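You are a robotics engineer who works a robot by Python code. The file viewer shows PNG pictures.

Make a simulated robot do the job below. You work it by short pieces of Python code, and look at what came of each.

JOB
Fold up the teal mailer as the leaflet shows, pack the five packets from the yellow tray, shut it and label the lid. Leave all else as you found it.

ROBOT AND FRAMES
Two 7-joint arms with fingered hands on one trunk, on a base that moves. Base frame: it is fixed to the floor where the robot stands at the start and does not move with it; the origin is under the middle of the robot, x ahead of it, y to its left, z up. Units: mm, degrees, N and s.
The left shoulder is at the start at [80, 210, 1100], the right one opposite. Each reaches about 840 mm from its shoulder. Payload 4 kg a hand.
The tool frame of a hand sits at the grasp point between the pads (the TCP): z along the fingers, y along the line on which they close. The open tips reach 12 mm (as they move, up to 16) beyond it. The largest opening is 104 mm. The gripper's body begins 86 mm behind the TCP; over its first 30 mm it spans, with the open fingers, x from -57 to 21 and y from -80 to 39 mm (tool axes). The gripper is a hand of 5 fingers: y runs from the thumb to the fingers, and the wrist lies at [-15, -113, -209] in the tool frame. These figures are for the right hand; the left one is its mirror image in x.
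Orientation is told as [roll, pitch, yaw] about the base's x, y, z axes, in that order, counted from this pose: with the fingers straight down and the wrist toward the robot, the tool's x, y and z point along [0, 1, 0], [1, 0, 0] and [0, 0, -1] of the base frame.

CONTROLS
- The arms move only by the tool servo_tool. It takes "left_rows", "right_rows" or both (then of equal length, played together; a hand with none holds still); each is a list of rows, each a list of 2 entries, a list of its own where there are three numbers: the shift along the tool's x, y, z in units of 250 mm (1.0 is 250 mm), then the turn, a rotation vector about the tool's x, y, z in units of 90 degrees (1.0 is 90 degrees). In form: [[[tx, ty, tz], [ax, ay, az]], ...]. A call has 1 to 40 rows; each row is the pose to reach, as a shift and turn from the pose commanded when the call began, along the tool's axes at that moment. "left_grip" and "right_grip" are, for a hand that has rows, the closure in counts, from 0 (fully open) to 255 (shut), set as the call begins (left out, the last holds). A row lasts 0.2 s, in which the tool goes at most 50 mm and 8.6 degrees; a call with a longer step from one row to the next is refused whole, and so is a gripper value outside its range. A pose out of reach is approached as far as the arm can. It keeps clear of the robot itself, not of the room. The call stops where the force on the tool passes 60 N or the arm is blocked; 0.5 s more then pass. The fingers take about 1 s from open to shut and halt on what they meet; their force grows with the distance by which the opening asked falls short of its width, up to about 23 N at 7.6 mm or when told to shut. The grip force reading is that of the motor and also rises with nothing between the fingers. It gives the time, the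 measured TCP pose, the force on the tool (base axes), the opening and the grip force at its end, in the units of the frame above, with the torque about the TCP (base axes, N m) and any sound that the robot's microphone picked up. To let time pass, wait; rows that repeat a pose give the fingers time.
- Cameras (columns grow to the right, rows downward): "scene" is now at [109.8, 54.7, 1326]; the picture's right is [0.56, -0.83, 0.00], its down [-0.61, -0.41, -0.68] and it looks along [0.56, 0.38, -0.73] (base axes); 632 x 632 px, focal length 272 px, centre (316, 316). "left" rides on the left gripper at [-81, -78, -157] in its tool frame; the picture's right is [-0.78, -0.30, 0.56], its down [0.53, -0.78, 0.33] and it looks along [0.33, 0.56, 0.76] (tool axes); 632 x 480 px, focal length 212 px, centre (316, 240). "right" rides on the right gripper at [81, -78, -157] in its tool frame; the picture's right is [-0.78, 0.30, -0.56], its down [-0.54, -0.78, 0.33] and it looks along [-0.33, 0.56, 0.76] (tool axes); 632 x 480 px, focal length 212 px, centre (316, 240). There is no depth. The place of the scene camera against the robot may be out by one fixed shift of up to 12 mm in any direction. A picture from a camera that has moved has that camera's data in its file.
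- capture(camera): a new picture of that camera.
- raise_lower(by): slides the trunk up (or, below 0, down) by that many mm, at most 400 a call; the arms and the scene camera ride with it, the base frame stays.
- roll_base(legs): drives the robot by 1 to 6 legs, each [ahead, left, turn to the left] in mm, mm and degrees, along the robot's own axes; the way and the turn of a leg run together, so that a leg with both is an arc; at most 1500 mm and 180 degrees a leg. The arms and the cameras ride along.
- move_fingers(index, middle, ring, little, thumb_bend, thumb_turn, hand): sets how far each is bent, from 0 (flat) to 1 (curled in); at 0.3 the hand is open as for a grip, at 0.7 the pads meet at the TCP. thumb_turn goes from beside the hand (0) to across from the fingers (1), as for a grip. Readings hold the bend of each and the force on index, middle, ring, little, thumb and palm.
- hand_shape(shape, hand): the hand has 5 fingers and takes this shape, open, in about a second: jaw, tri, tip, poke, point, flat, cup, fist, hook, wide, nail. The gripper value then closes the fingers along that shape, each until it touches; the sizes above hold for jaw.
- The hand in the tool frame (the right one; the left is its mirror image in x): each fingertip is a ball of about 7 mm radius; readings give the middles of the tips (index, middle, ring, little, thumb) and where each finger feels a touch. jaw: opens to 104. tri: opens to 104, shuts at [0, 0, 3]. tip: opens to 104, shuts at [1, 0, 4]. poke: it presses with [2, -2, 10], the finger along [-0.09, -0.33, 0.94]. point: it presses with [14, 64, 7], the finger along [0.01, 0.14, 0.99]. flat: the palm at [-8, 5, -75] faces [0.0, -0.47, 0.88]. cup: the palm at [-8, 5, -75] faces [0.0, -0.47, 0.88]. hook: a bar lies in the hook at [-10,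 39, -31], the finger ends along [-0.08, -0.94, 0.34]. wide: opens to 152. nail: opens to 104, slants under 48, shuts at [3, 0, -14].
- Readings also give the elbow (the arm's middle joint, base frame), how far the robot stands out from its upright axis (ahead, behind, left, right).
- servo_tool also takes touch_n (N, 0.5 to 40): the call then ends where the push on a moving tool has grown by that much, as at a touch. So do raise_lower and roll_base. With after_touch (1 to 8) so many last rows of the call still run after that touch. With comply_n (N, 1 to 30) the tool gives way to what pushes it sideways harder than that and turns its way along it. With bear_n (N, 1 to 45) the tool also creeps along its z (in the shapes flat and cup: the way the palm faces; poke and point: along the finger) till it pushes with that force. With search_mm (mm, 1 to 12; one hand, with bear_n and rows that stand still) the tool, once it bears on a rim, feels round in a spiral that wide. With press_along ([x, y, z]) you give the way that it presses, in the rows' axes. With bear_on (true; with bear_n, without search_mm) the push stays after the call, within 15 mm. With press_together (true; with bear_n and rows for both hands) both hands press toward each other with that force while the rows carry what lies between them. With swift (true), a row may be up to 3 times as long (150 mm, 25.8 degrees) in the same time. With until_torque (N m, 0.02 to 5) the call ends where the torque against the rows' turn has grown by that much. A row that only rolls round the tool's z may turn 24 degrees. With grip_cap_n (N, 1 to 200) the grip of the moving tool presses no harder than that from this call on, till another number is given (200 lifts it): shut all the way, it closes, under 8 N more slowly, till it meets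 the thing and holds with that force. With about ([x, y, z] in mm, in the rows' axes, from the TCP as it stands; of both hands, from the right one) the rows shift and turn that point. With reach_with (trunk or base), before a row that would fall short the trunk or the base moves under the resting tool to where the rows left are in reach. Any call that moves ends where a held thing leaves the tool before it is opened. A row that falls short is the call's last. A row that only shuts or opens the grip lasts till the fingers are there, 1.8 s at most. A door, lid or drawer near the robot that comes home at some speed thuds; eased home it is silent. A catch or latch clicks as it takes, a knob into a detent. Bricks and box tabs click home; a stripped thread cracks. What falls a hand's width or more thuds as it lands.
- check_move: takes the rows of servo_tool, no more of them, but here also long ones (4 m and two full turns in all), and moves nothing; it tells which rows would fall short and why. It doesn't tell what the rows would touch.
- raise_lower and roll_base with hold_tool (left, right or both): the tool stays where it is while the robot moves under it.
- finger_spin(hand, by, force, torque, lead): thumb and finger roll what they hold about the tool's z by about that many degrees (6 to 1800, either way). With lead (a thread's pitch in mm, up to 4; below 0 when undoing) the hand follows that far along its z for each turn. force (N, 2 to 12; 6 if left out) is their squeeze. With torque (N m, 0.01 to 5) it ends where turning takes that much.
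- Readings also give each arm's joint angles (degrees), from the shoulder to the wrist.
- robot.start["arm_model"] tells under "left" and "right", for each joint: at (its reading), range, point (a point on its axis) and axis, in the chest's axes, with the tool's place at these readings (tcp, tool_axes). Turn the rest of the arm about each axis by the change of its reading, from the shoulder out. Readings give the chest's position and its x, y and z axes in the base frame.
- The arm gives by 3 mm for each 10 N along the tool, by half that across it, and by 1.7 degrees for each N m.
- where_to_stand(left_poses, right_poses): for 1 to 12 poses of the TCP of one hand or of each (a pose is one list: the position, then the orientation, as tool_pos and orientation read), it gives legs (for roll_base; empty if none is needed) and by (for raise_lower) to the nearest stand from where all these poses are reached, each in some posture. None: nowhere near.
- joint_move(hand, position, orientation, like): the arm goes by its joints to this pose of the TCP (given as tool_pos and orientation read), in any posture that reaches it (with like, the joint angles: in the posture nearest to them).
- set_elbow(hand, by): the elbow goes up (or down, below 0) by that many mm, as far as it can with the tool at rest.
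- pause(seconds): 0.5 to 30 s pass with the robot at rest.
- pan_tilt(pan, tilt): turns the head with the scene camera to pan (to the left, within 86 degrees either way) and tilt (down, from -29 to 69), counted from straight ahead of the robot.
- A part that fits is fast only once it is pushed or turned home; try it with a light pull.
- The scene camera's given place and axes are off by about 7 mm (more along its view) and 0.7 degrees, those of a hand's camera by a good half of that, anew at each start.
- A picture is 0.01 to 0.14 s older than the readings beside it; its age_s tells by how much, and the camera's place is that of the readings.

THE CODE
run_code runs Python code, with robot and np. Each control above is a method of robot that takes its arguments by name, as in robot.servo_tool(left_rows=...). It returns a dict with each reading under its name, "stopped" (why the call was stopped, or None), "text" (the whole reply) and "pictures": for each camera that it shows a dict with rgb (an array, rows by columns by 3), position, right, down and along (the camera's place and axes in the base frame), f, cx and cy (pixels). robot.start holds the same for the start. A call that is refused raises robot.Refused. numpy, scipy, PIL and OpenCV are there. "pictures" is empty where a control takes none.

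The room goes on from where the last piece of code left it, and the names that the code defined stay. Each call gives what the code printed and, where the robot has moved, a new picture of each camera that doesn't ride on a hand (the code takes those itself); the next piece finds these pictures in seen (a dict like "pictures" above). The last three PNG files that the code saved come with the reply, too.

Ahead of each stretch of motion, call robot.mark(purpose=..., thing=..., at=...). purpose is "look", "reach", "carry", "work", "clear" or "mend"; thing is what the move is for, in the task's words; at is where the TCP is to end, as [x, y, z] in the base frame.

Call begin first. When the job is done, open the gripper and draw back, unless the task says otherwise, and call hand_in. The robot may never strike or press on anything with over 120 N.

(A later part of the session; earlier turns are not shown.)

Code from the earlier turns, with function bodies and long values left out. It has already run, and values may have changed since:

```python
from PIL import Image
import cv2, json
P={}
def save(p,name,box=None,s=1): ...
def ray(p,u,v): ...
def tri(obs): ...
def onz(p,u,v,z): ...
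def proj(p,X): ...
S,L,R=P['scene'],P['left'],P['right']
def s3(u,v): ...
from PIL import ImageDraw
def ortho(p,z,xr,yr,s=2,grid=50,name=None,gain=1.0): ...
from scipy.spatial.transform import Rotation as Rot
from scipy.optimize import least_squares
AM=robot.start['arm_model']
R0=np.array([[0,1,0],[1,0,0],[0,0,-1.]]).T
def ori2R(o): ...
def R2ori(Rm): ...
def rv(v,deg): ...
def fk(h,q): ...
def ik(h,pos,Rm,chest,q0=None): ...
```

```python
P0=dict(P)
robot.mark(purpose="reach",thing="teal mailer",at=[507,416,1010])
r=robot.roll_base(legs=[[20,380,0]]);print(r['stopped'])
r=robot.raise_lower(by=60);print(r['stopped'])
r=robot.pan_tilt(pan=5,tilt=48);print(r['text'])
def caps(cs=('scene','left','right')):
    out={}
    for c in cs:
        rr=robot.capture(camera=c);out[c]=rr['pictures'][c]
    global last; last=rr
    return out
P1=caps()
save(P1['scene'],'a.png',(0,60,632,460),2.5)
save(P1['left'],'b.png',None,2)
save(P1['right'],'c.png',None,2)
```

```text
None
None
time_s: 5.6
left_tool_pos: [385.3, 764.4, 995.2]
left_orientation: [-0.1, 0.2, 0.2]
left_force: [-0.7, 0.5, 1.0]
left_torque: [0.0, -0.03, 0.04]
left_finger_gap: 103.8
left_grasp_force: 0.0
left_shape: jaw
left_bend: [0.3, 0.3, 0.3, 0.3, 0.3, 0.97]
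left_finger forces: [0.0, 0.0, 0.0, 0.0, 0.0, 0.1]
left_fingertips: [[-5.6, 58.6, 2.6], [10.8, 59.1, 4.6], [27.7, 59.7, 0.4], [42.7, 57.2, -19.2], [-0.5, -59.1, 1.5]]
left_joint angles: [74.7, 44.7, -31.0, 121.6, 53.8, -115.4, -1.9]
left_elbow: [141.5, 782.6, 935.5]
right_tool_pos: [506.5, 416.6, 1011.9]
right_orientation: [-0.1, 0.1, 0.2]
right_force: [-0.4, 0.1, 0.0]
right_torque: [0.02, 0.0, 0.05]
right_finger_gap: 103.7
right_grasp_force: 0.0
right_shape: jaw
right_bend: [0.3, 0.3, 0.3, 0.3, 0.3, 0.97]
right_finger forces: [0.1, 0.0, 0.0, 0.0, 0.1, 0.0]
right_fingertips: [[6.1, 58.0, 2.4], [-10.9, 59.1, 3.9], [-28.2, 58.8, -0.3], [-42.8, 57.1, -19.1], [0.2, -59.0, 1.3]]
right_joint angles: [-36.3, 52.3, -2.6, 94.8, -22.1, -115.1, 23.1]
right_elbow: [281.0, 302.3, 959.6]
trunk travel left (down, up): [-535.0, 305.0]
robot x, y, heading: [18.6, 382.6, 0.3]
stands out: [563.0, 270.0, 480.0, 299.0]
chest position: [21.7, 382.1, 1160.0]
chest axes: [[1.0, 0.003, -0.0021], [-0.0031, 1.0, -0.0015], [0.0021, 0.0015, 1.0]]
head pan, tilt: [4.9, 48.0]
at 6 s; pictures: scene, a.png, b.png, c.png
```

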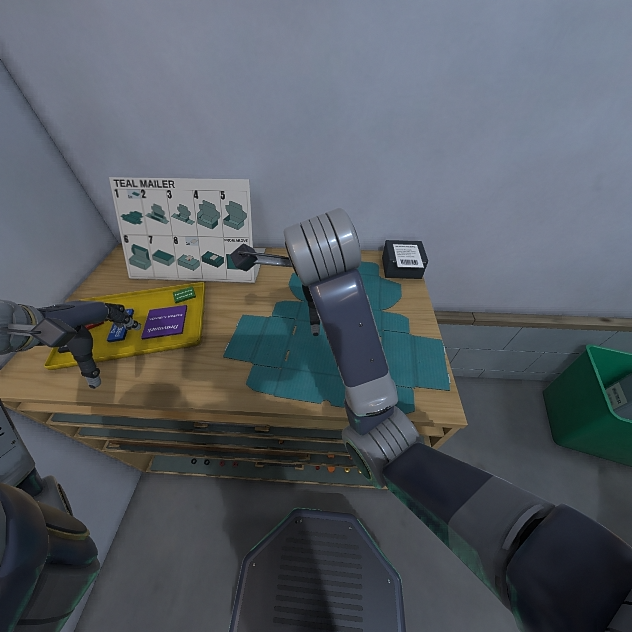

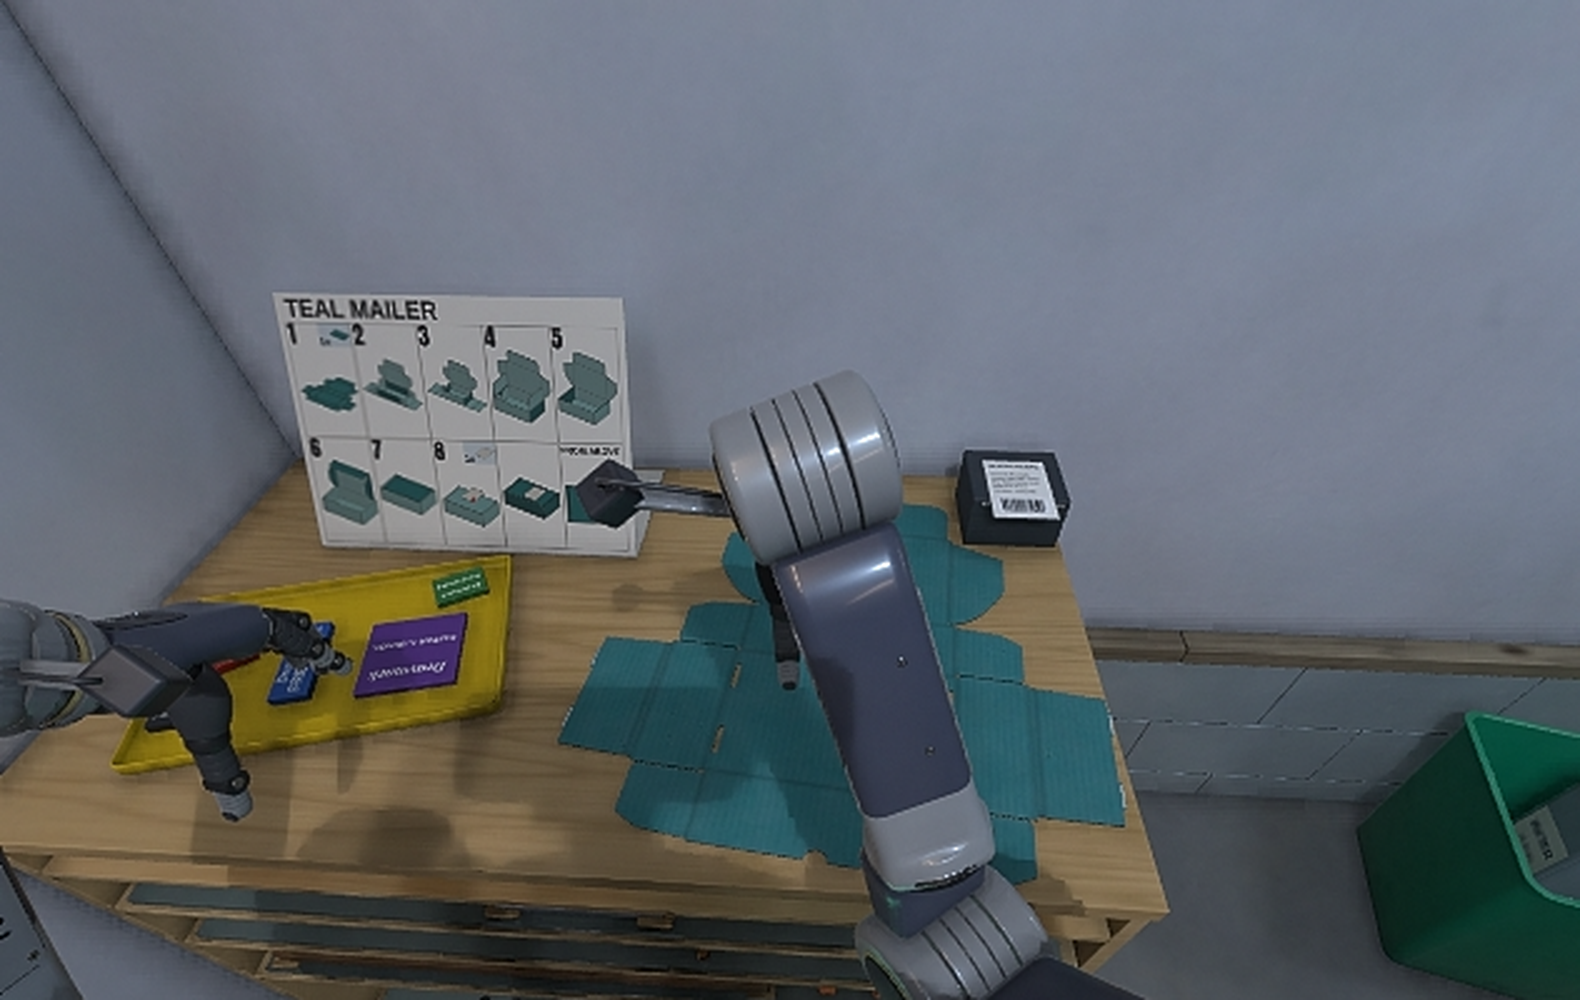

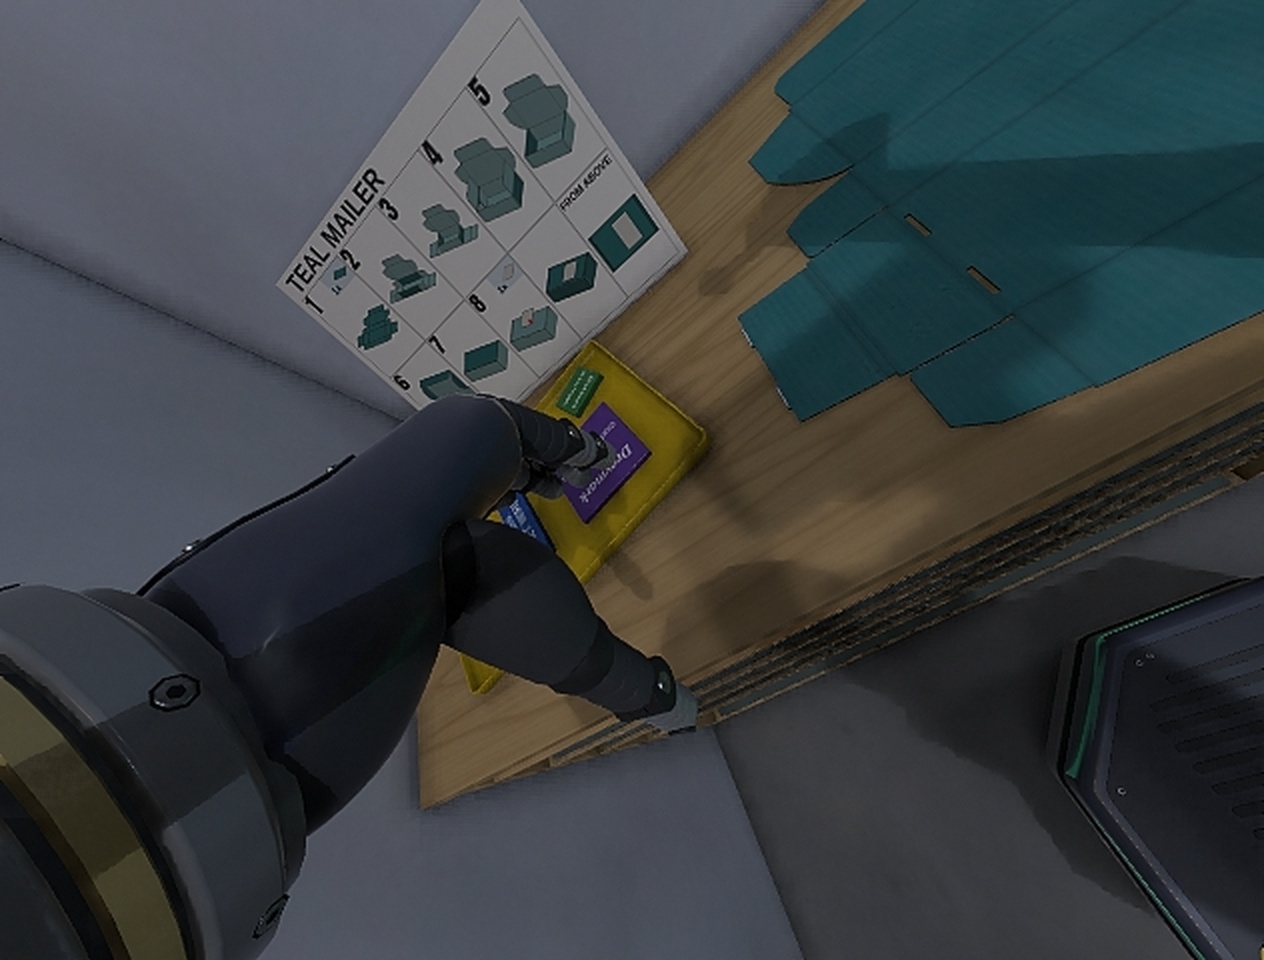

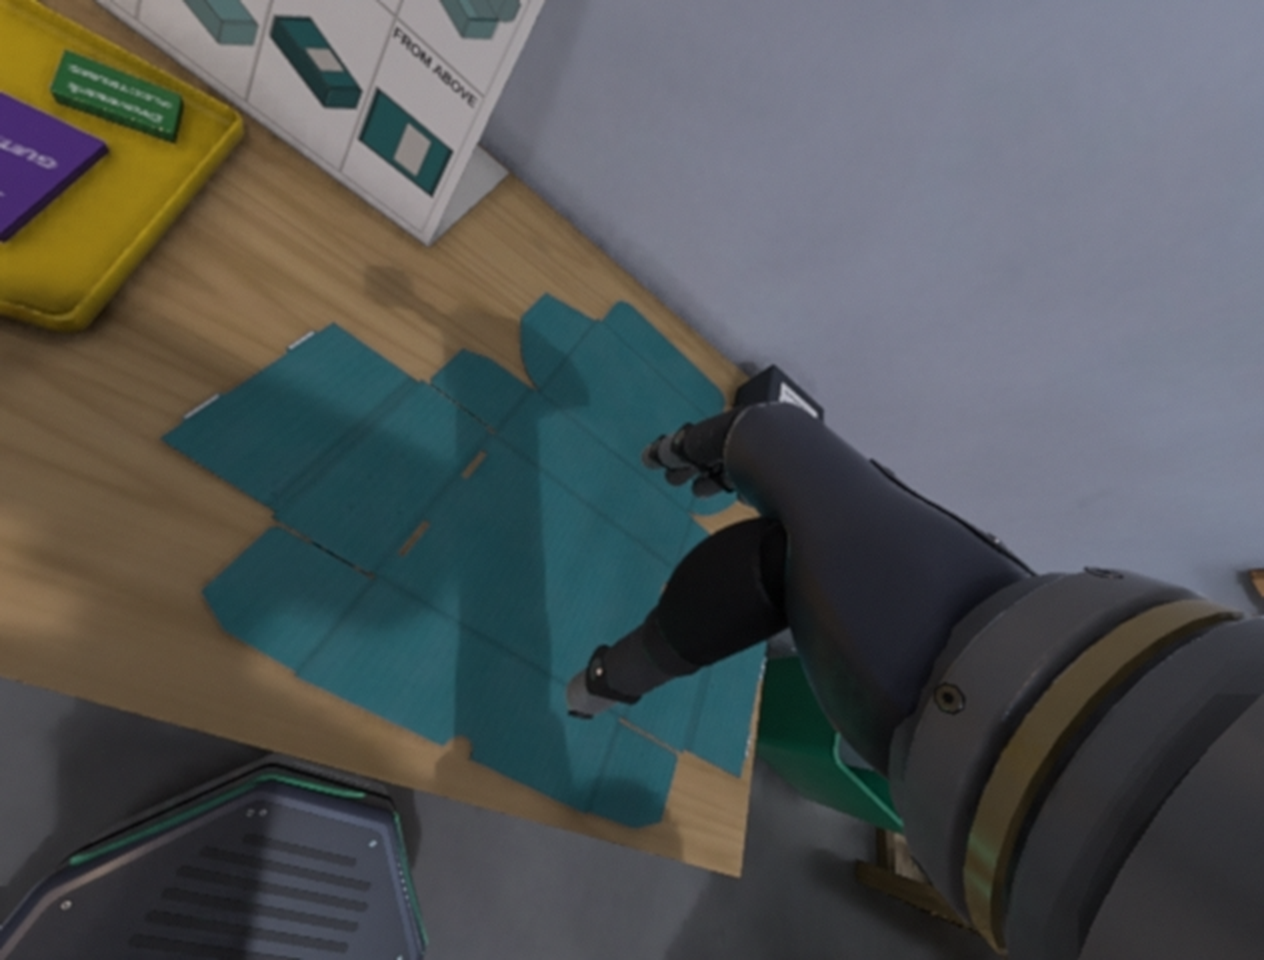

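```python
def avg(c,n=6):
    ps=[robot.capture(camera=c)['pictures'][c] for _ in range(n)]
    p=dict(ps[0]);p['rgb']=np.mean([np.asarray(q['rgb'],float) for q in ps],0);return p
LA=avg('left',8)
S1,L1,R1=P1['scene'],P1['left'],P1['right']
TL=tri([(S1,274/2.5,60+293/2.5),(L1,276/2,286/2),(S,200+145/9,115+70/9)]);print(TL)
BR=tri([(S1,637/2.5,60+556/2.5),(L1,689/2,252/2),(R1,429/2,245/2),(S,200+790/9,115+1060/9)]);print(BR)
TR=tri([(S1,623/2.5,60+298/2.5),(L,235/2,215/2),(S,200+965/9,115+215/9)]);print(TR)
TL,BR,TR=TL[0],BR[0],TR[0]
def planeview(p,O,ex,ey,w,h,s):
    U,V=np.meshgrid(np.arange(0,w,1/s),np.arange(0,h,1/s))
    X=O+U[...,None]*ex+V[...,None]*ey
    uv=proj(p,X).astype(np.float32)
    return cv2.remap(np.asarray(p['rgb'],np.float32),uv[...,0]-.5,uv[...,1]-.5,cv2.INTER_CUBIC)
ex=(TR-TL);W=np.linalg.norm(ex);ex/=W;ey=BR-TR;H=np.linalg.norm(ey);ey/=H;print(W,H)
im=planeview(LA,TL-10*ex-10*ey,ex,ey,W+20,H+20,3.6)
save(np.clip(im*2.2,0,255),'a.png')
im=planeview(R1,TL-10*ex-10*ey,ex,ey,W+20,H+20,3.)
save(np.clip(im*1.4,0,255),'b.png')
save(np.clip(LA['rgb']*2.2,0,255),'c.png',(270,190,370,380),6)
```

```text
(array([ 913.5, 1063.5, 1069.5]), array([ 8.1, 11.8,  4. ]))
(array([799.5, 649.5, 799.2]), array([4.7, 6.9, 2.6, 1.4]))
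(array([ 915.5,  643.6, 1074.5]), array([2.9, 3.5, 4.3]))
419.9345306116181 298.7990963841758
at 6 s; pictures: a.png, b.png, c.png
```

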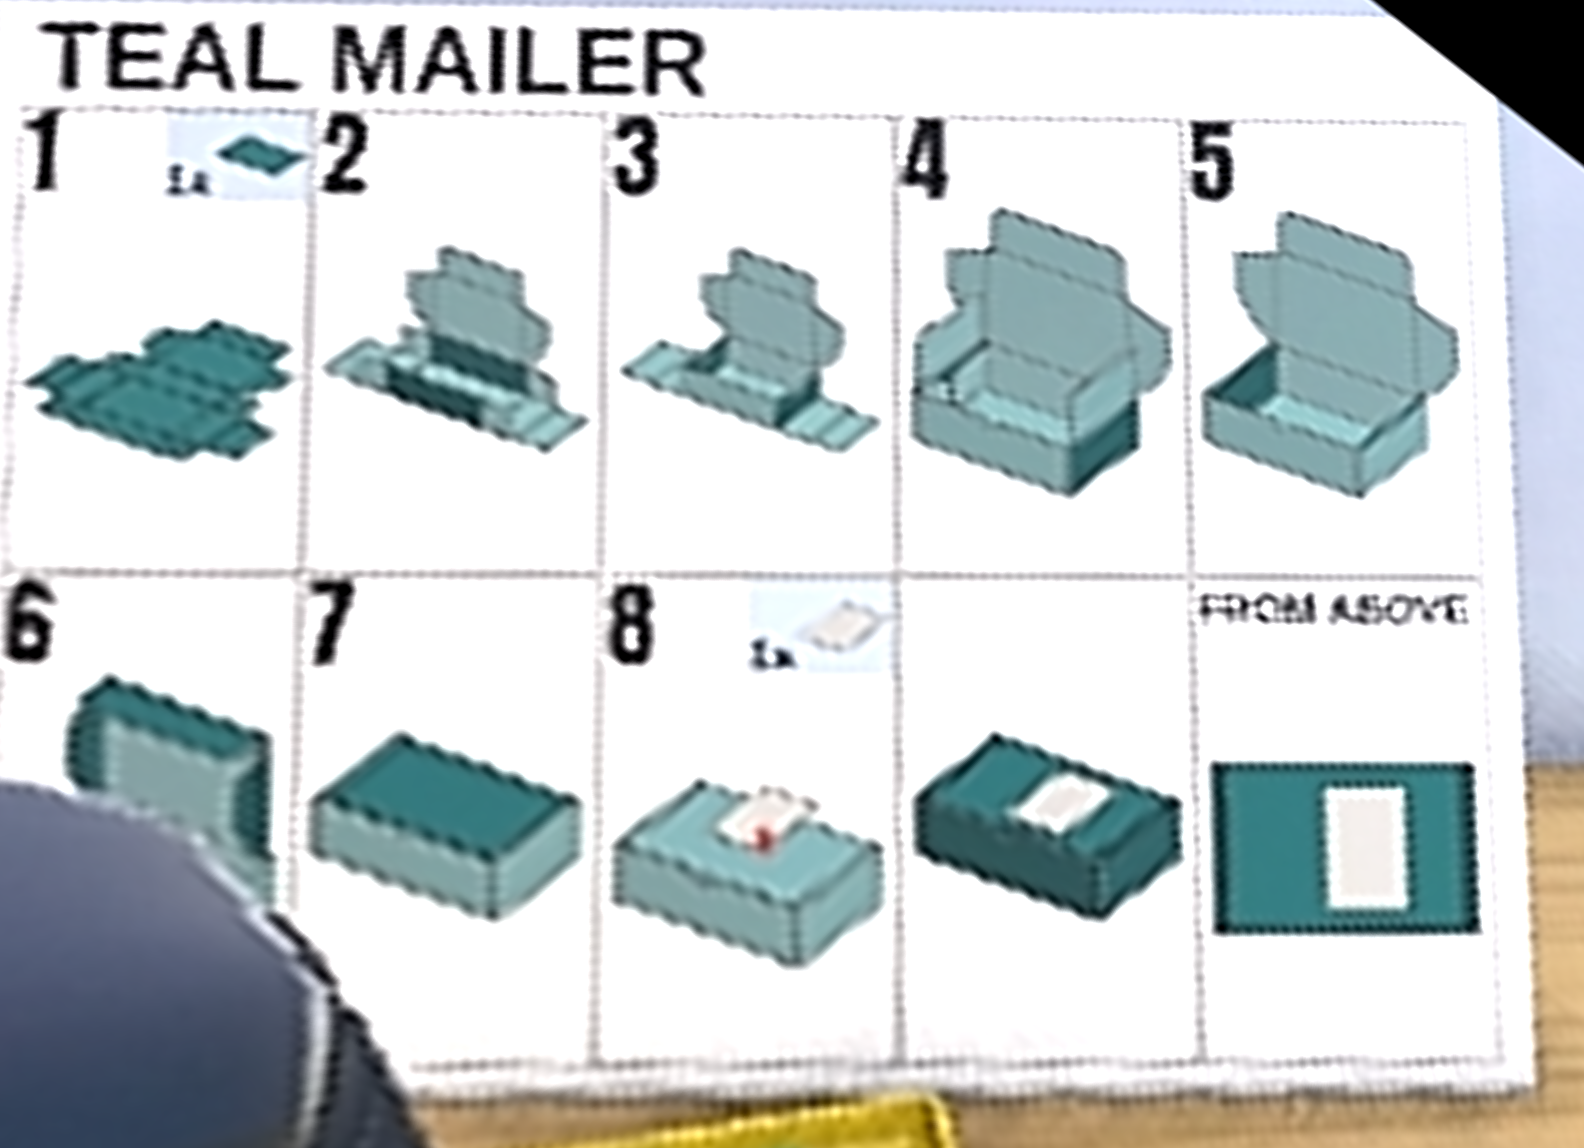

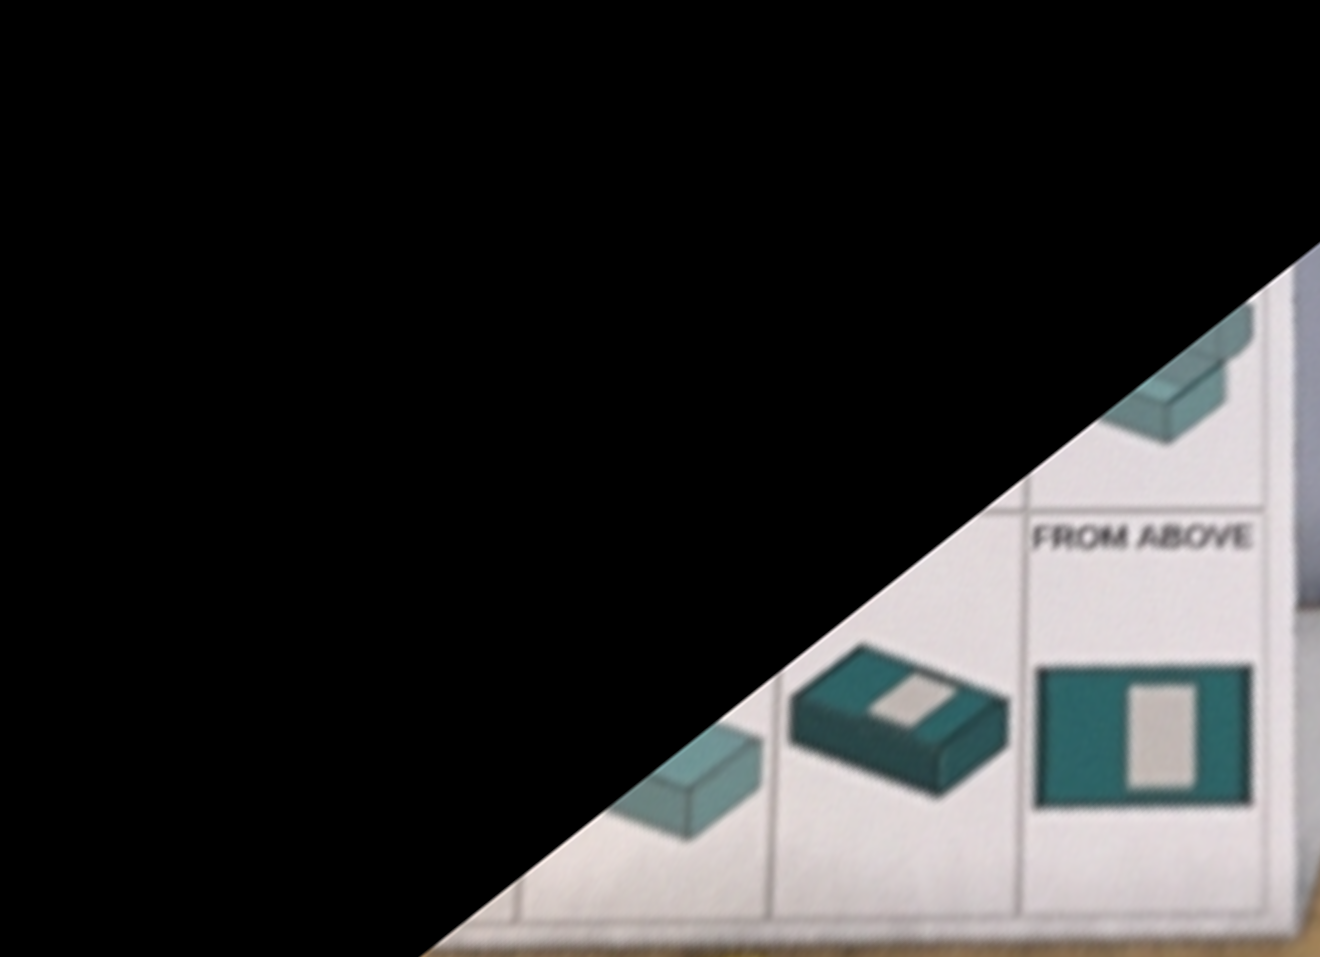

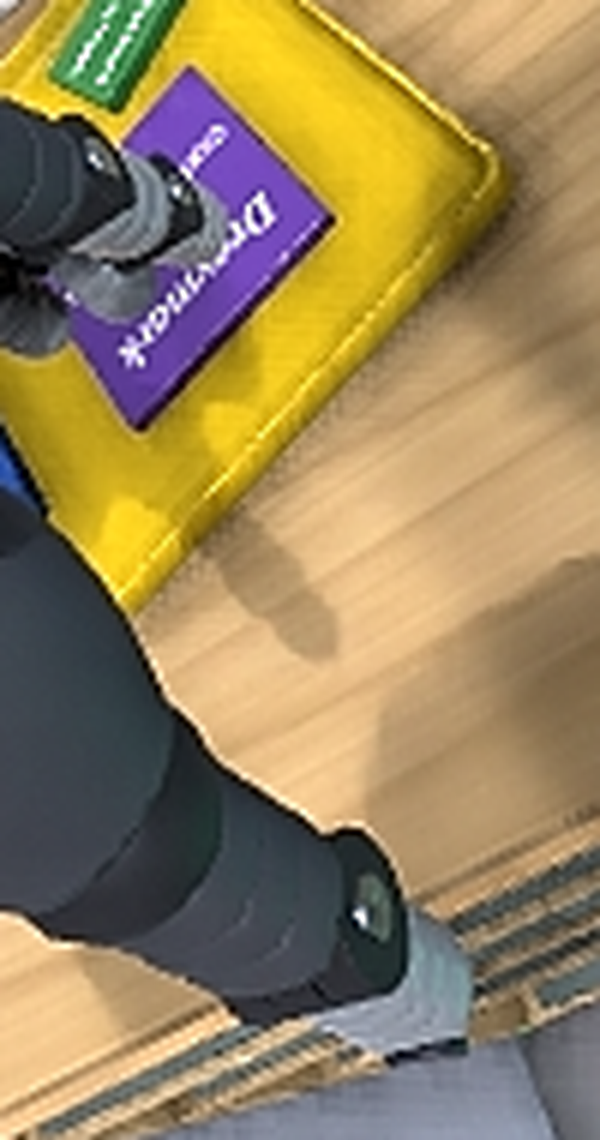

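```python
OBS=[]
def add(cam,p,s,off,d):
    for k,(u,v) in d.items(): OBS.append((cam,p,k,off[0]+u/s,off[1]+v/s))
add('left',P0['left'],2,(0,0),dict(AR=(1065,238),BR=(918,139),SNR=(786,361),SFR=(744,296),WR=(713,137),TFR=(1245,285),EFR=(979,394),LBL1=(726,20),LBL2=(665,90),LTR=(235,215),LTL=(99,431)))
add('right',P0['right'],2,(0,0),dict(AR=(403,582),BR=(518,432),SNR=(186,390),SFR=(304,316),WR=(541,242),TFR=(360,719),EFR=(171,604),LBL1=(616,223),LBL2=(547,162)))
add('left',L1,2,(0,0),dict(AL=(802,421),BL=(739,318),SNL=(984,280),SFL=(918,224),WL=(749,161),LBR=(689,252),TFL=(422,809),LTL=(276,286)))
add('right',R1,2,(0,0),dict(AL=(162,438),BL=(334,323),SNL=(413,539),SFL=(473,465),WL=(546,293),LBR=(429,245),AR=(740,776),TFR=(741,877),EFR=(662,821)))
add('scene',P0['scene'],3,(80,100),dict(AR=(917,810),BR=(1000,690),SNR=(765,682),SFR=(821,626),SFL=(629,524),BL=(541,453),WL=(724,406),TFL=(30,430),EFR=(774,806),LBL1=(1072,480),LBL2=(992,454),LTL=(408,68),LTR=(682,117),LBR=(623,398)))
add('scene',S1,2.5,(0,60),dict(AL=(559,742),BL=(608,636),SNL=(719,740),SFL=(736,675),AR=(1124,825),BR=(1108,701),TFR=(1168,912),WR=(1002,560),LBR=(637,556),EFR=(1035,878),LTL=(274,293),LTR=(623,298),LBL1=(1058,519),LBL2=(993,517)))
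def corr(p,c):
    Rc=np.stack([p['right'],p['down'],p['along']],1)
    U,_,Vt=np.linalg.svd(Rc);Rc=U@Vt
    Rn=Rc@Rot.from_rotvec(np.radians(c[:3])).as_matrix()
    q=dict(p);q['position']=np.array(p['position'])+Rc@c[3:6];q['right'],q['down'],q['along']=Rn.T
    return q
keys=sorted({o[2] for o in OBS});cams=['scene','left','right']
X0=np.array([tri([(o[1],o[3],o[4]) for o in OBS if o[2]==k])[0] for k in keys])
def res(x):
    C={c:x[6*i:6*i+6] for i,c in enumerate(cams)};X=x[18:].reshape(-1,3);out=[]
    for cam,p,k,u,v in OBS: out+=list((proj(corr(p,C[cam]),X[keys.index(k)])-[u,v])/0.5)
    out+=list(C['scene'][:3]/.5)+list(C['scene'][3:]/7)
    for c in cams[1:]: out+=list(C[c][:3]/.3)+list(C[c][3:]/2.5)
    return np.array(out)
s=least_squares(res,np.r_[np.zeros(18),X0.ravel()],loss='soft_l1')
CAL={c:s.x[6*i:6*i+6] for i,c in enumerate(cams)}
for c in cams: print(c,np.array2string(CAL[c],precision=2))
XP=dict(zip(keys,s.x[18:].reshape(-1,3)))
for k in keys: print(k,XP[k])
print(np.sqrt(np.mean(s.fun[:2*len(OBS)]**2))*.5)
```

```text
scene [ -0.42  -0.57   0.51   2.27  -7.79 -10.19]
left [0.09 0.29 0.36 0.35 3.04 2.13]
right [-0.11 -0.4   0.3  -1.04  0.4  -9.36]
AL [504.7 664.8 806.4]
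AR [458.6 111.5 805.3]
BL [648.6 652.7 807.5]
BR [599.9 101.  809.4]
EFR [402.7 200.1 804.2]
LBL1 [816.9 131.7 878.4]
LBL2 [814.2 208.3 878.1]
LBR [790.1 651.8 807. ]
LTL [ 924.6 1074.7 1071.9]
LTR [ 938.2  655.8 1071.1]
SFL [603.4 496.1 808.5]
SFR [584.9 262.2 807.6]
SNL [520.5 502.7 807.8]
SNR [501.2 269.3 807.5]
TFL [ 354.1 1220.3  797.5]
TFR [383.5  90.9 801.3]
WL [842.8 536.5 809. ]
WR [817.1 182.7 806. ]
0.3318792361530748
at 6 s; pictures: none, as the robot has not moved
```

```python
from scipy.spatial.transform import Slerp
def cal(P): return {c:corr(p,CAL[c]) for c,p in P.items()}
C0,C1=cal(P0),cal(P1)
ortho(C1['right'],807,(340,960),(60,720),2,name='a.png',gain=1.5)
ortho(C0['left'],807,(340,960),(60,720),2,name='b.png',gain=1.8)
ortho(C1['left'],807,(340,960),(60,720),2,name='c.png',gain=2.2)
```

```text
at 6 s; pictures: a.png, b.png, c.png
```

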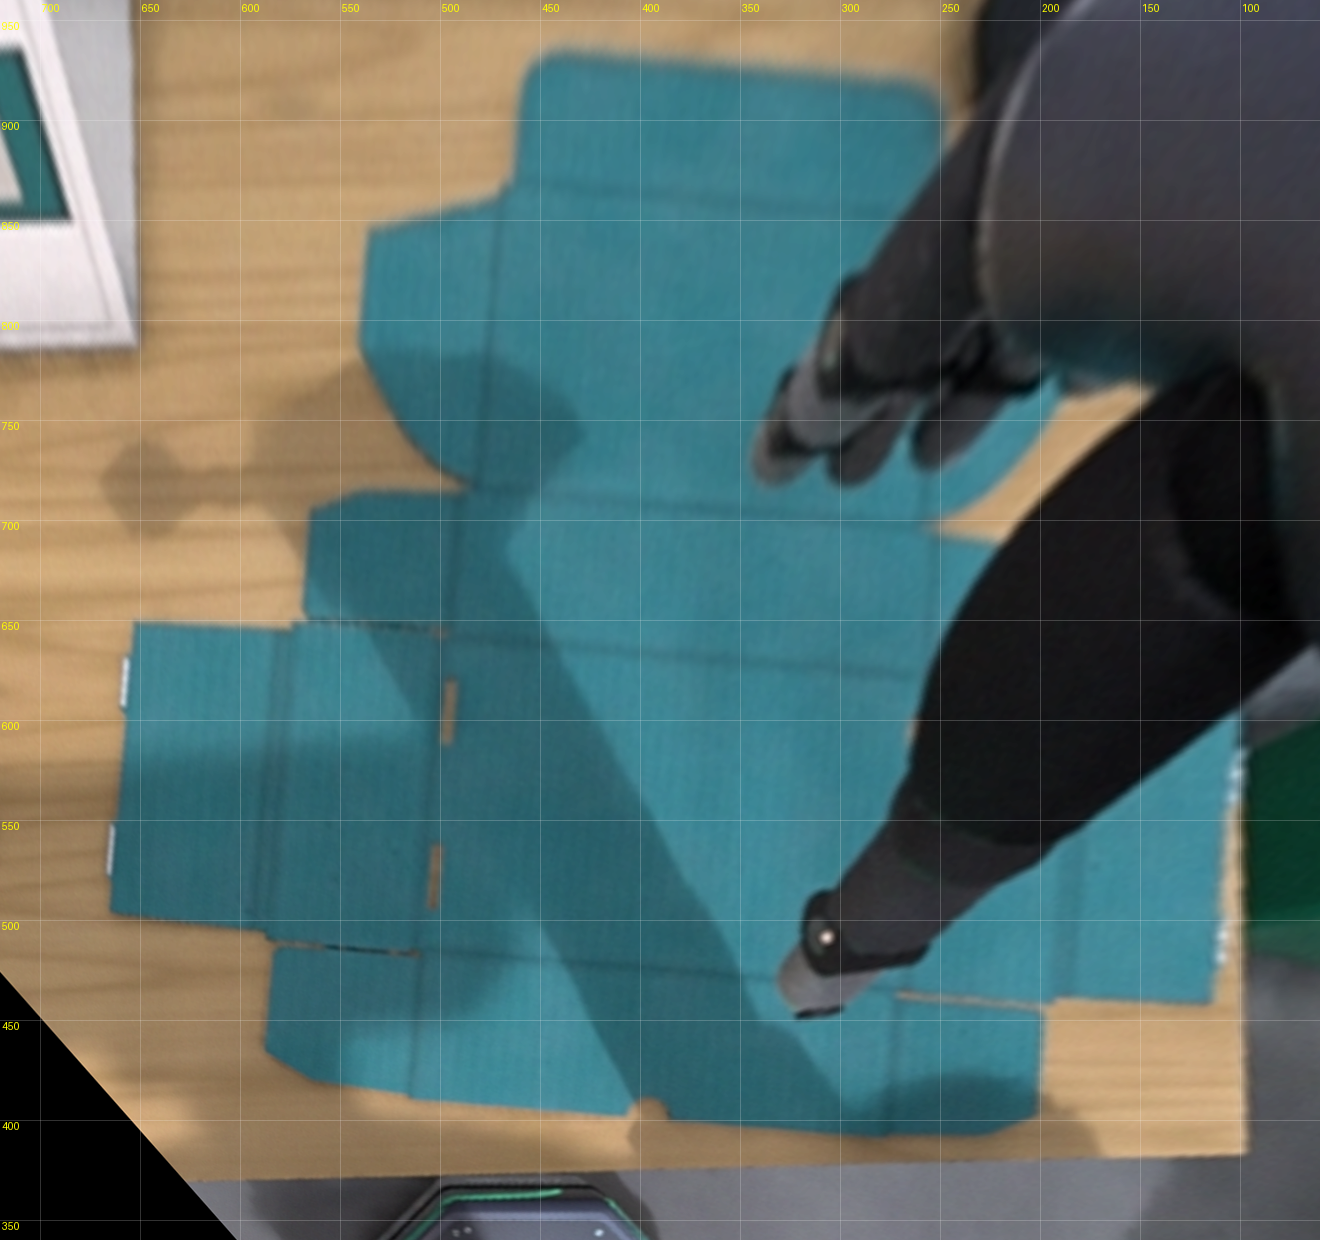

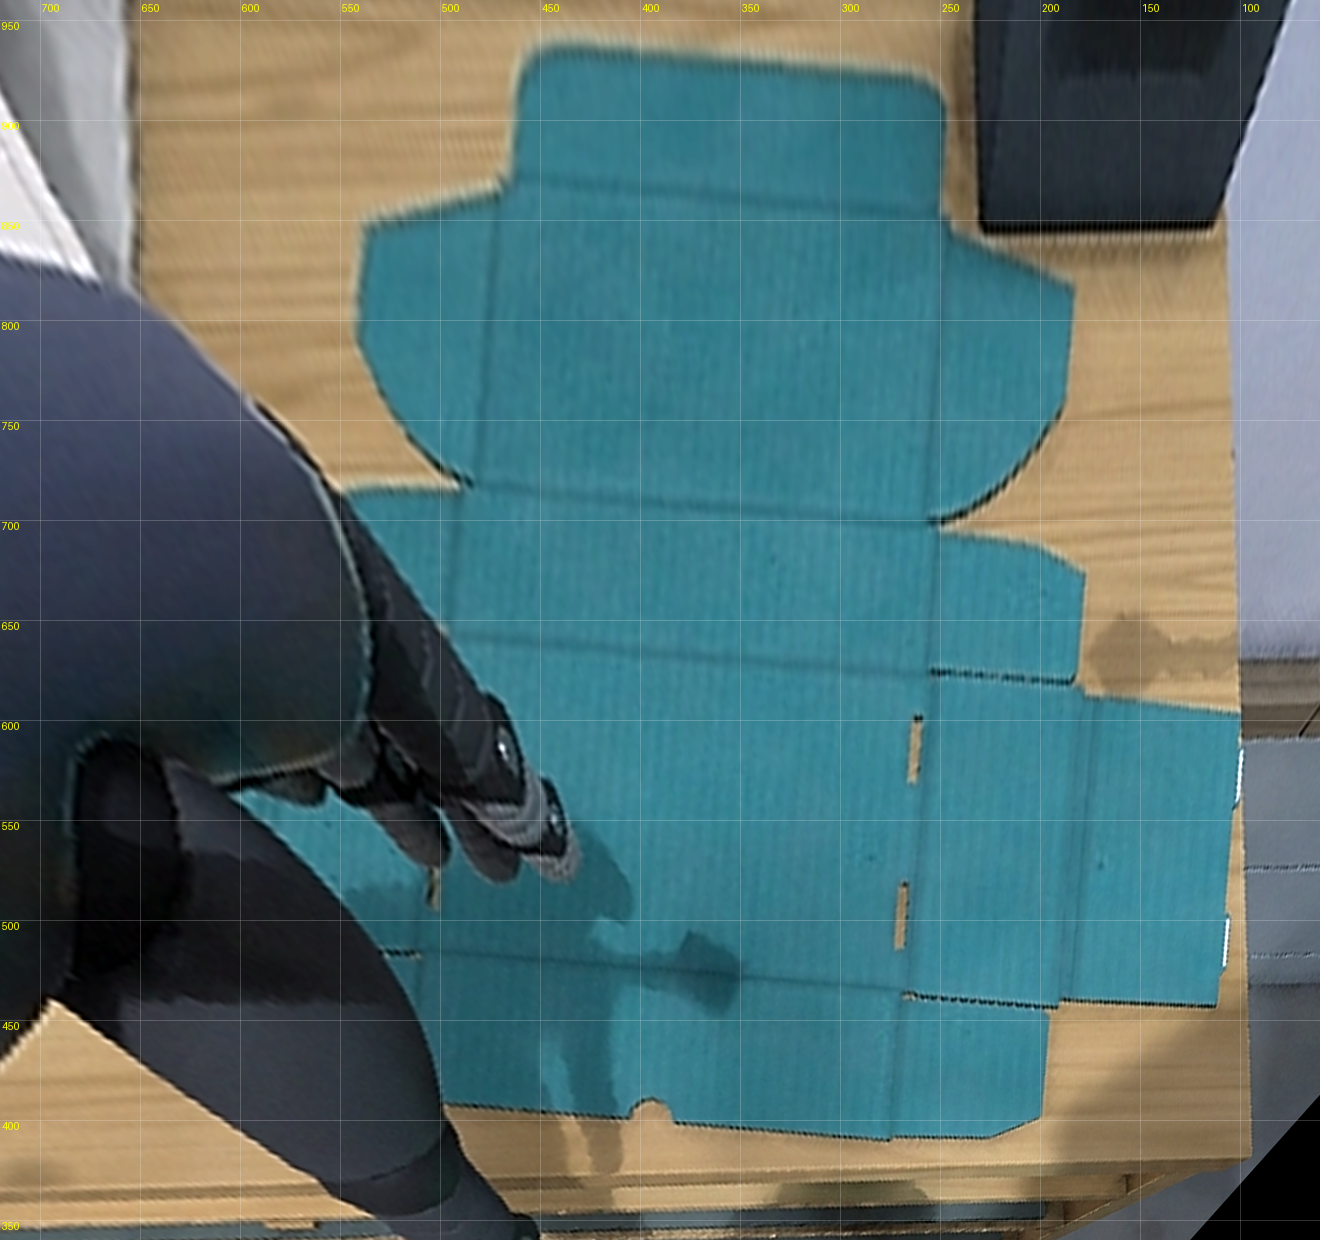

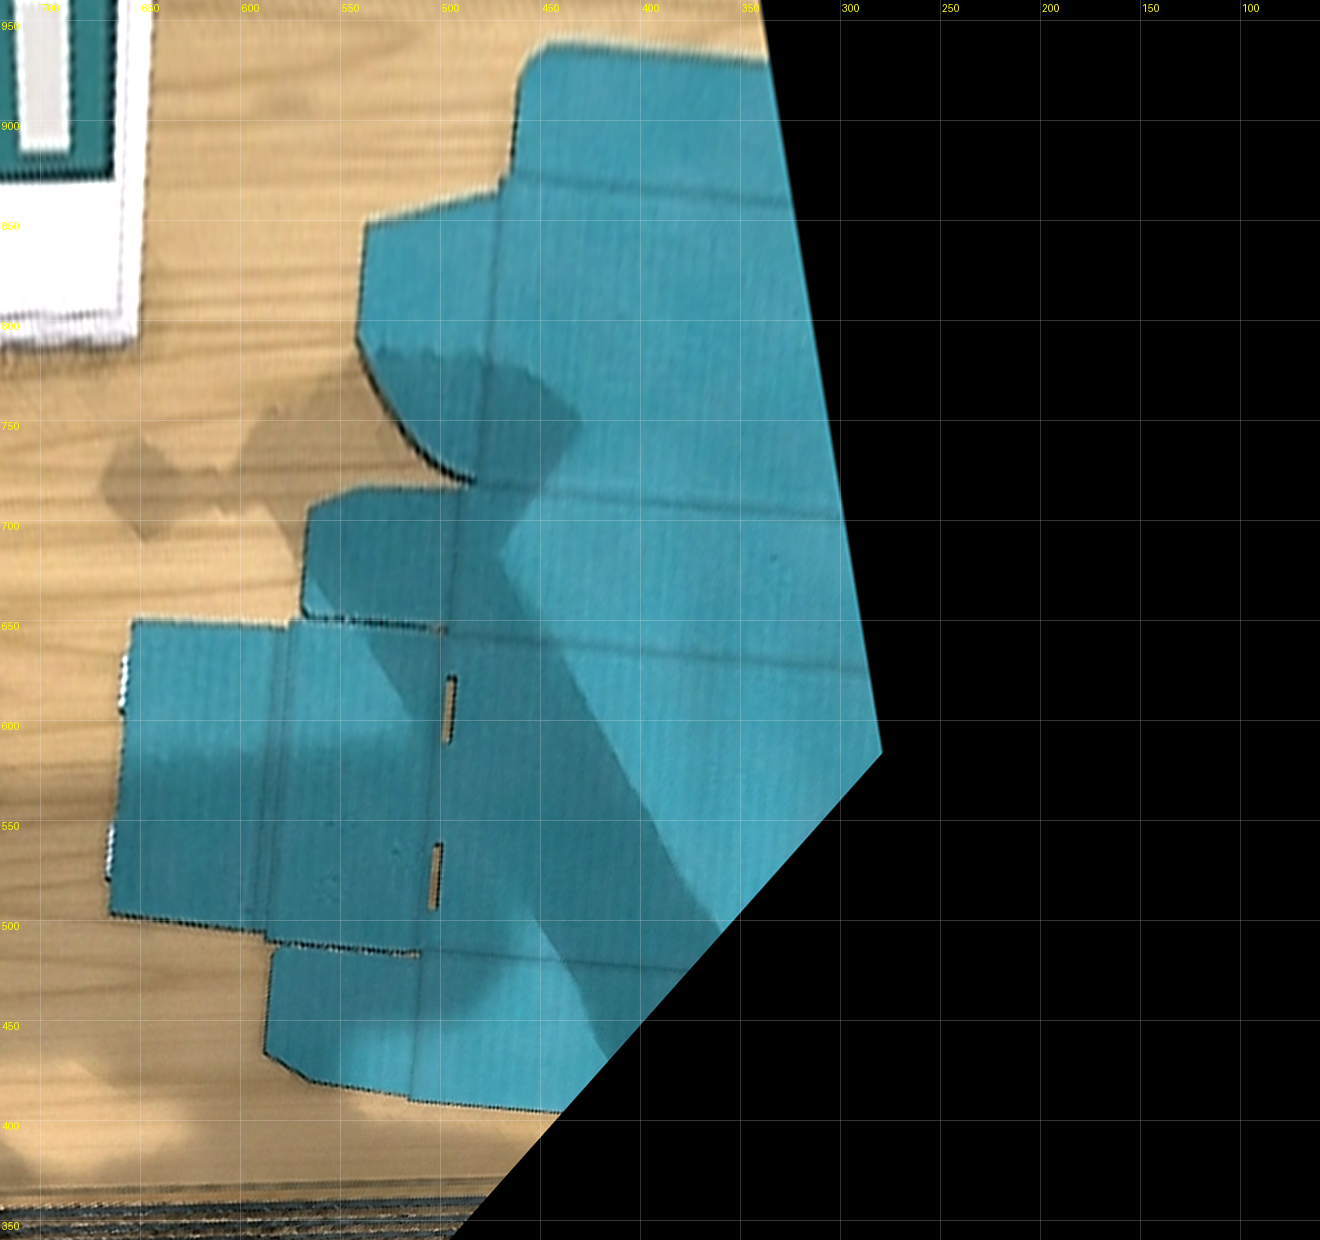

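```python
BOX=dict(c=np.array([552.5,382.6,805.]),yaw=-4.6)
def RB(): return rv([0,0,1],BOX['yaw'])
def B(u,v,w=0): return BOX['c']+RB()@np.array([u,v,w],float)
def toB(X): return (np.asarray(X,float)-BOX['c'])@RB()
def OB(roll,pitch,yaw): return RB()@ori2R([roll,pitch,yaw])
CMD={}
def meas(h,r=None):
    r=r or last;return np.array(r[h+'_tool_pos'],float),ori2R(r[h+'_orientation'])
def sync(h,r=None): CMD[h]=meas(h,r)
sync('left');sync('right')
def rows_of(h,poses):
    p0,Q0=CMD[h]
    return [[list(map(float,Q0.T@(p-p0)/250)),list(map(float,Rot.from_matrix(Q0.T@Q).as_rotvec()/(np.pi/2)))] for p,Q in poses]
def ang(Qa,Qb): return np.degrees(Rot.from_matrix(Qa.T@Qb).magnitude())
def path(h,wps,step=40,astep=7.5,n=None,ease=True,smooth=0):
    W=[CMD[h]]+[(np.asarray(p,float),Q) for p,Q in wps]
    c=[0]
    for (pa,Qa),(pb,Qb) in zip(W,W[1:]): c.append(c[-1]+max(np.linalg.norm(pb-pa)/step,ang(Qa,Qb)/astep,1e-6))
    c=np.array(c);T=c[-1]
    if n is None: n=max(1,int(np.ceil(T+(1 if ease and T>2 else 0))))
    w=np.ones(n)
    if ease and n>3: w[0]=w[-1]=.5
    s=np.cumsum(w)/w.sum()*T;s[-1]=T
    sl=Slerp(c,Rot.from_matrix(np.array([Q for _,Q in W])))
    Pp=np.array([p for p,_ in W])
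    pos=np.array([[np.interp(t,c,Pp[:,k]) for k in range(3)] for t in s])
    for _ in range(smooth):
        e=np.vstack([W[0][0],pos]);pos[:-1]=.25*e[:-2]+.5*e[1:-1]+.25*e[2:]
    return [(pos[i],sl(min(t,T)).as_matrix()) for i,t in enumerate(s)]
def brief(r,hs=('left','right')):
    print('t',r['time_s'],'stopped:',r['stopped'])
    for h in hs:
        print(' ',h,'pos',r[h+'_tool_pos'],'box',toB(r[h+'_tool_pos']),'ori',r[h+'_orientation'],'F',r[h+'_force'],'gap',r[h+'_finger_gap'],'ff',r[h+'_finger forces'])
    known={'stopped','text','time_s','pictures','trunk travel left (down, up)','robot x, y, heading','stands out','chest position','chest axes','head pan, tilt'}
    sk=['tool_pos','orientation','force','torque','finger_gap','grasp_force','shape','bend','finger forces','fingertips','joint angles','elbow']
    for k,v in r.items():
        if k not in known and k not in [h+'_'+x for h in('left','right') for x in sk]: print('  ',k,v)
    t=r['text'].split('\n')
    for l in t:
        if l.split(':')[0] not in r and not l.startswith('at '): print('  >',l)
def play(left=None,right=None,quiet=False,**kw):
    global last
    if left and right:
        n=max(len(left),len(right));left=left+[left[-1]]*(n-len(left));right=right+[right[-1]]*(n-len(right))
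    a={}
    if left: a['left_rows']=rows_of('left',left)
    if right: a['right_rows']=rows_of('right',right)
    r=robot.servo_tool(**a,**kw);last=r
    for h,ps in(('left',left),('right',right)):
        if ps:
            if r['stopped'] or 'bear_n' in kw or 'comply_n' in kw: sync(h,r)
            else: CMD[h]=ps[-1]
    if not quiet: brief(r)
    return r
def both(lw,rw,**kw):
    n=max(len(path('left',lw,**kw)),len(path('right',rw,**kw)))
    return dict(left=path('left',lw,n=n,**kw),right=path('right',rw,n=n,**kw))
def check(left=None,right=None):
    a={}
    if left and right:
        n=max(len(left),len(right));left=left+[left[-1]]*(n-len(left));right=right+[right[-1]]*(n-len(right))
    if left: a['left_rows']=rows_of('left',left)
    if right: a['right_rows']=rows_of('right',right)
    r=robot.check_move(**a);print(r['text']);return r
def tips(h,r=None):
    r=r or last;p,Q=meas(h,r);return p+np.array(r[h+'_fingertips'])@Q.T
m=both([(B(20,60,90),OB(0,0,-80)),(B(20,60,28),OB(0,0,-90))],[(B(-140,-70,45),OB(0,0,0))],smooth=1)
print(len(m['left']));check(**m)
```

```text
Traceback (most recent call last):
  File "code9", line 11, in <module>
    sync('left');sync('right')
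    ~~~~^^^^^^^^
  File "code9", line 10, in sync
    def sync(h,r=None): CMD[h]=meas(h,r)
                               ~~~~^^^^^
  File "code9", line 9, in meas
    r=r or last;return np.array(r[h+'_tool_pos'],float),ori2R(r[h+'_orientation'])
                                ~^^^^^^^^^^^^^^^
KeyError: 'left_tool_pos'
at 6 s; pictures: none, as the robot has not moved
```

```python
print(last.keys())
last=r
def caps(cs=('scene','left','right')):
    return {c:corr(robot.capture(camera=c)['pictures'][c],CAL[c]) for c in cs}
sync('left');sync('right')
def rows_of(h,poses):
    p0,Q0=CMD[h]
    return [[list(map(float,Q0.T@(p-p0)/250)),list(map(float,Rot.from_matrix(Q0.T@Q).as_rotvec()/(np.pi/2)))] for p,Q in poses]
def ang(Qa,Qb): return np.degrees(Rot.from_matrix(Qa.T@Qb).magnitude())
def path(h,wps,step=40,astep=7.5,n=None,ease=True,smooth=0):
    W=[CMD[h]]+[(np.asarray(p,float),Q) for p,Q in wps]
    c=[0]
    for (pa,Qa),(pb,Qb) in zip(W,W[1:]): c.append(c[-1]+max(np.linalg.norm(pb-pa)/step,ang(Qa,Qb)/astep,1e-6))
    c=np.array(c);T=c[-1]
    if n is None: n=max(1,int(np.ceil(T+(1 if ease and T>2 else 0))))
    w=np.ones(n)
    if ease and n>3: w[0]=w[-1]=.5
    s=np.cumsum(w)/w.sum()*T;s[-1]=T
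    sl=Slerp(c,Rot.from_matrix(np.array([Q for _,Q in W])))
    Pp=np.array([p for p,_ in W])
    pos=np.array([[np.interp(t,c,Pp[:,k]) for k in range(3)] for t in s])
    for _ in range(smooth):
        e=np.vstack([W[0][0],pos]);pos[:-1]=.25*e[:-2]+.5*e[1:-1]+.25*e[2:]
    return [(pos[i],sl(min(t,T)).as_matrix()) for i,t in enumerate(s)]
def brief(r,hs=('left','right')):
    print('t',r['time_s'],'stopped:',r['stopped'])
    for h in hs:
        print(' ',h,'pos',r[h+'_tool_pos'],'box',toB(r[h+'_tool_pos']),'ori',r[h+'_orientation'],'F',r[h+'_force'],'gap',r[h+'_finger_gap'],'ff',r[h+'_finger forces'])
    known={'stopped','text','time_s','pictures','trunk travel left (down, up)','robot x, y, heading','stands out','chest position','chest axes','head pan, tilt'}
    sk=['tool_pos','orientation','force','torque','finger_gap','grasp_force','shape','bend','finger forces','fingertips','joint angles','elbow']
    for k,v in r.items():
        if k not in known and k not in [h+'_'+x for h in('left','right') for x in sk]: print('  ',k,v)
    for l in r['text'].split('\n'):
        if l.split(':')[0] not in r and not l.startswith('at '): print('  >',l)
def play(left=None,right=None,quiet=False,**kw):
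    global last
    if left and right:
        n=max(len(left),len(right));left=left+[left[-1]]*(n-len(left));right=right+[right[-1]]*(n-len(right))
    a={}
    if left: a['left_rows']=rows_of('left',left)
    if right: a['right_rows']=rows_of('right',right)
    r=robot.servo_tool(**a,**kw);last=r
    for h,ps in(('left',left),('right',right)):
        if ps:
            if r['stopped'] or 'bear_n' in kw or 'comply_n' in kw: sync(h,r)
            else: CMD[h]=ps[-1]
    if not quiet: brief(r)
    return r
def both(lw,rw,**kw):
    n=max(len(path('left',lw,**kw)),len(path('right',rw,**kw)))
    return dict(left=path('left',lw,n=n,**kw),right=path('right',rw,n=n,**kw))
def check(left=None,right=None):
    a={}
    if left and right:
        n=max(len(left),len(right));left=left+[left[-1]]*(n-len(left));right=right+[right[-1]]*(n-len(right))
    if left: a['left_rows']=rows_of('left',left)
    if right: a['right_rows']=rows_of('right',right)
    r=robot.check_move(**a);print(r['text']);return r
def tips(h,r=None):
    r=r or last;p,Q=meas(h,r);return p+np.array(r[h+'_fingertips'])@Q.T
m=both([(B(20,60,90),OB(0,0,-80)),(B(20,60,28),OB(0,0,-90))],[(B(-150,-70,40),OB(0,0,0))],smooth=1)
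print(len(m['left']));check(**m)
```

```text
dict_keys(['stopped', 'text', 'taken', 'pictures'])
14
every row is in reach
left fingertips at the last pose, as now bent (base frame): [[566.0, 382.0, 831.0], [583.0, 380.0, 830.0], [600.0, 377.0, 834.0], [615.0, 379.0, 853.0], [582.0, 498.0, 832.0]]
right fingertips at the last pose, as now bent (base frame): [[455.0, 326.0, 844.0], [455.0, 309.0, 843.0], [453.0, 292.0, 847.0], [450.0, 277.0, 866.0], [338.0, 329.0, 844.0]]
at 6 s; pictures: scene
```

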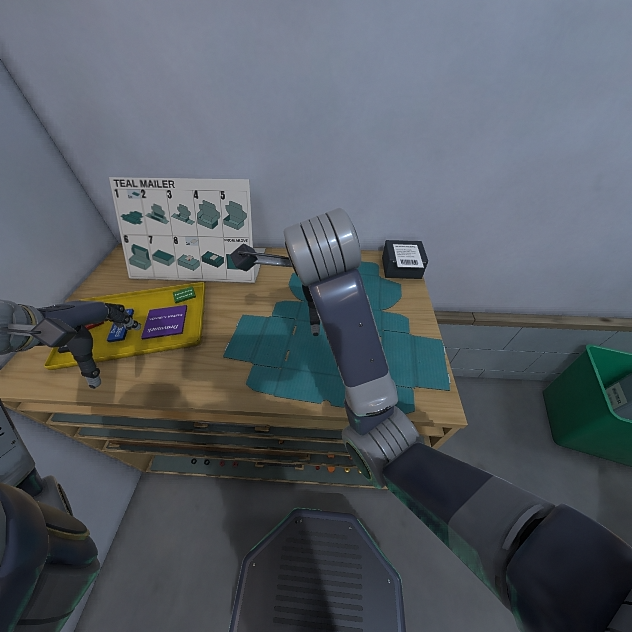

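```python
robot.mark(purpose="reach",thing="teal mailer's front wall",at=list(map(float,B(-150,-70,40))))
last=robot.hand_shape(shape='nail',hand='right');print(last['right_bend'],last['right_fingertips'],last['right_finger_gap'])
r=play(**m,right_grip=165)
print(r['right_bend'],r['right_fingertips'])
r=play(left=path('left',[(B(20,60,2),OB(0,0,-90))],step=4,ease=False),touch_n=4)
print(tips('left'))
C=caps()
save(C['scene'],'a.png',(130,200,500,500),3.5)
save(np.clip(C['left']['rgb']*1.8,0,255),'b.png',None,2)
save(np.clip(C['right']['rgb']*1.3,0,255),'c.png',None,2)
```

```text
[0.31, 0.92, 0.93, 0.93, 0.3, 0.97] [[0.1, 57.7, 2.4], [-9.5, -2.6, -45.0], [-25.0, -8.2, -52.2], [-37.3, -9.7, -56.4], [0.2, -59.0, 1.3]] 103.3
t 9.8 stopped: None
  left pos [577.4, 439.2, 833.4] box [20.3 58.4 28.4] ori [0.3, -0.3, -94.6] F [0.2, -0.1, -0.4] gap 103.8 ff [0.0, 0.0, 0.0, 0.0, 0.0, 0.0]
  right pos [398.0, 324.8, 845.8] box [-149.4  -70.    40.8] ori [-0.2, 0.0, -4.4] F [0.4, 0.0, -0.1] gap 36.6 ff [0.0, 0.0, 0.0, 0.0, 0.1, 0.0]
   left joints allow a turn about the tool's z of [50.0, -220.0]
   right joints allow a turn about the tool's z of [30.0, -260.0]
[0.67, 0.93, 0.95, 0.96, 0.46, 1.0] [[2.5, 24.8, -14.2], [-9.2, -3.4, -47.0], [-25.0, -7.2, -55.9], [-36.5, -8.9, -61.8], [1.0, -25.7, -15.3]]
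t 11.8 stopped: stopped in row 7 (left hand): the force on the tool changed by as much as was asked; the commanded pose now lies on the row's line, as far along as the tool got
  left pos [580.1, 440.7, 814.3] box [22.9 60.1  9.3] ori [0.2, -0.3, -94.5] F [-0.7, -1.3, 0.0] gap 103.8 ff [0.1, 0.4, 0.0, 0.0, 0.0, 0.0]
  right pos [398.1, 324.8, 845.7] box [-149.3  -70.    40.7] ori [-0.3, 0.1, -4.4] F [-1.1, 0.4, 0.4] gap 36.6 ff [0.0, 0.0, 0.0, 0.0, 0.0, 0.0]
   left_touch [None, [7.2, 61.9, 12.6], None, None, None]
   left joints allow a turn about the tool's z of [40.0, -210.0]
   stopped in row 7 (left hand) the force on the tool changed by as much as was asked; the commanded pose now lies on the row's line, as far along as the tool got
[[569.9 382.7 812. ]
 [586.2 380.9 810. ]
 [603.  379.  814.3]
 [618.1 380.4 833.9]
 [584.2 499.6 812.5]]
at 12 s; pictures: scene, a.png, b.png, c.png
```

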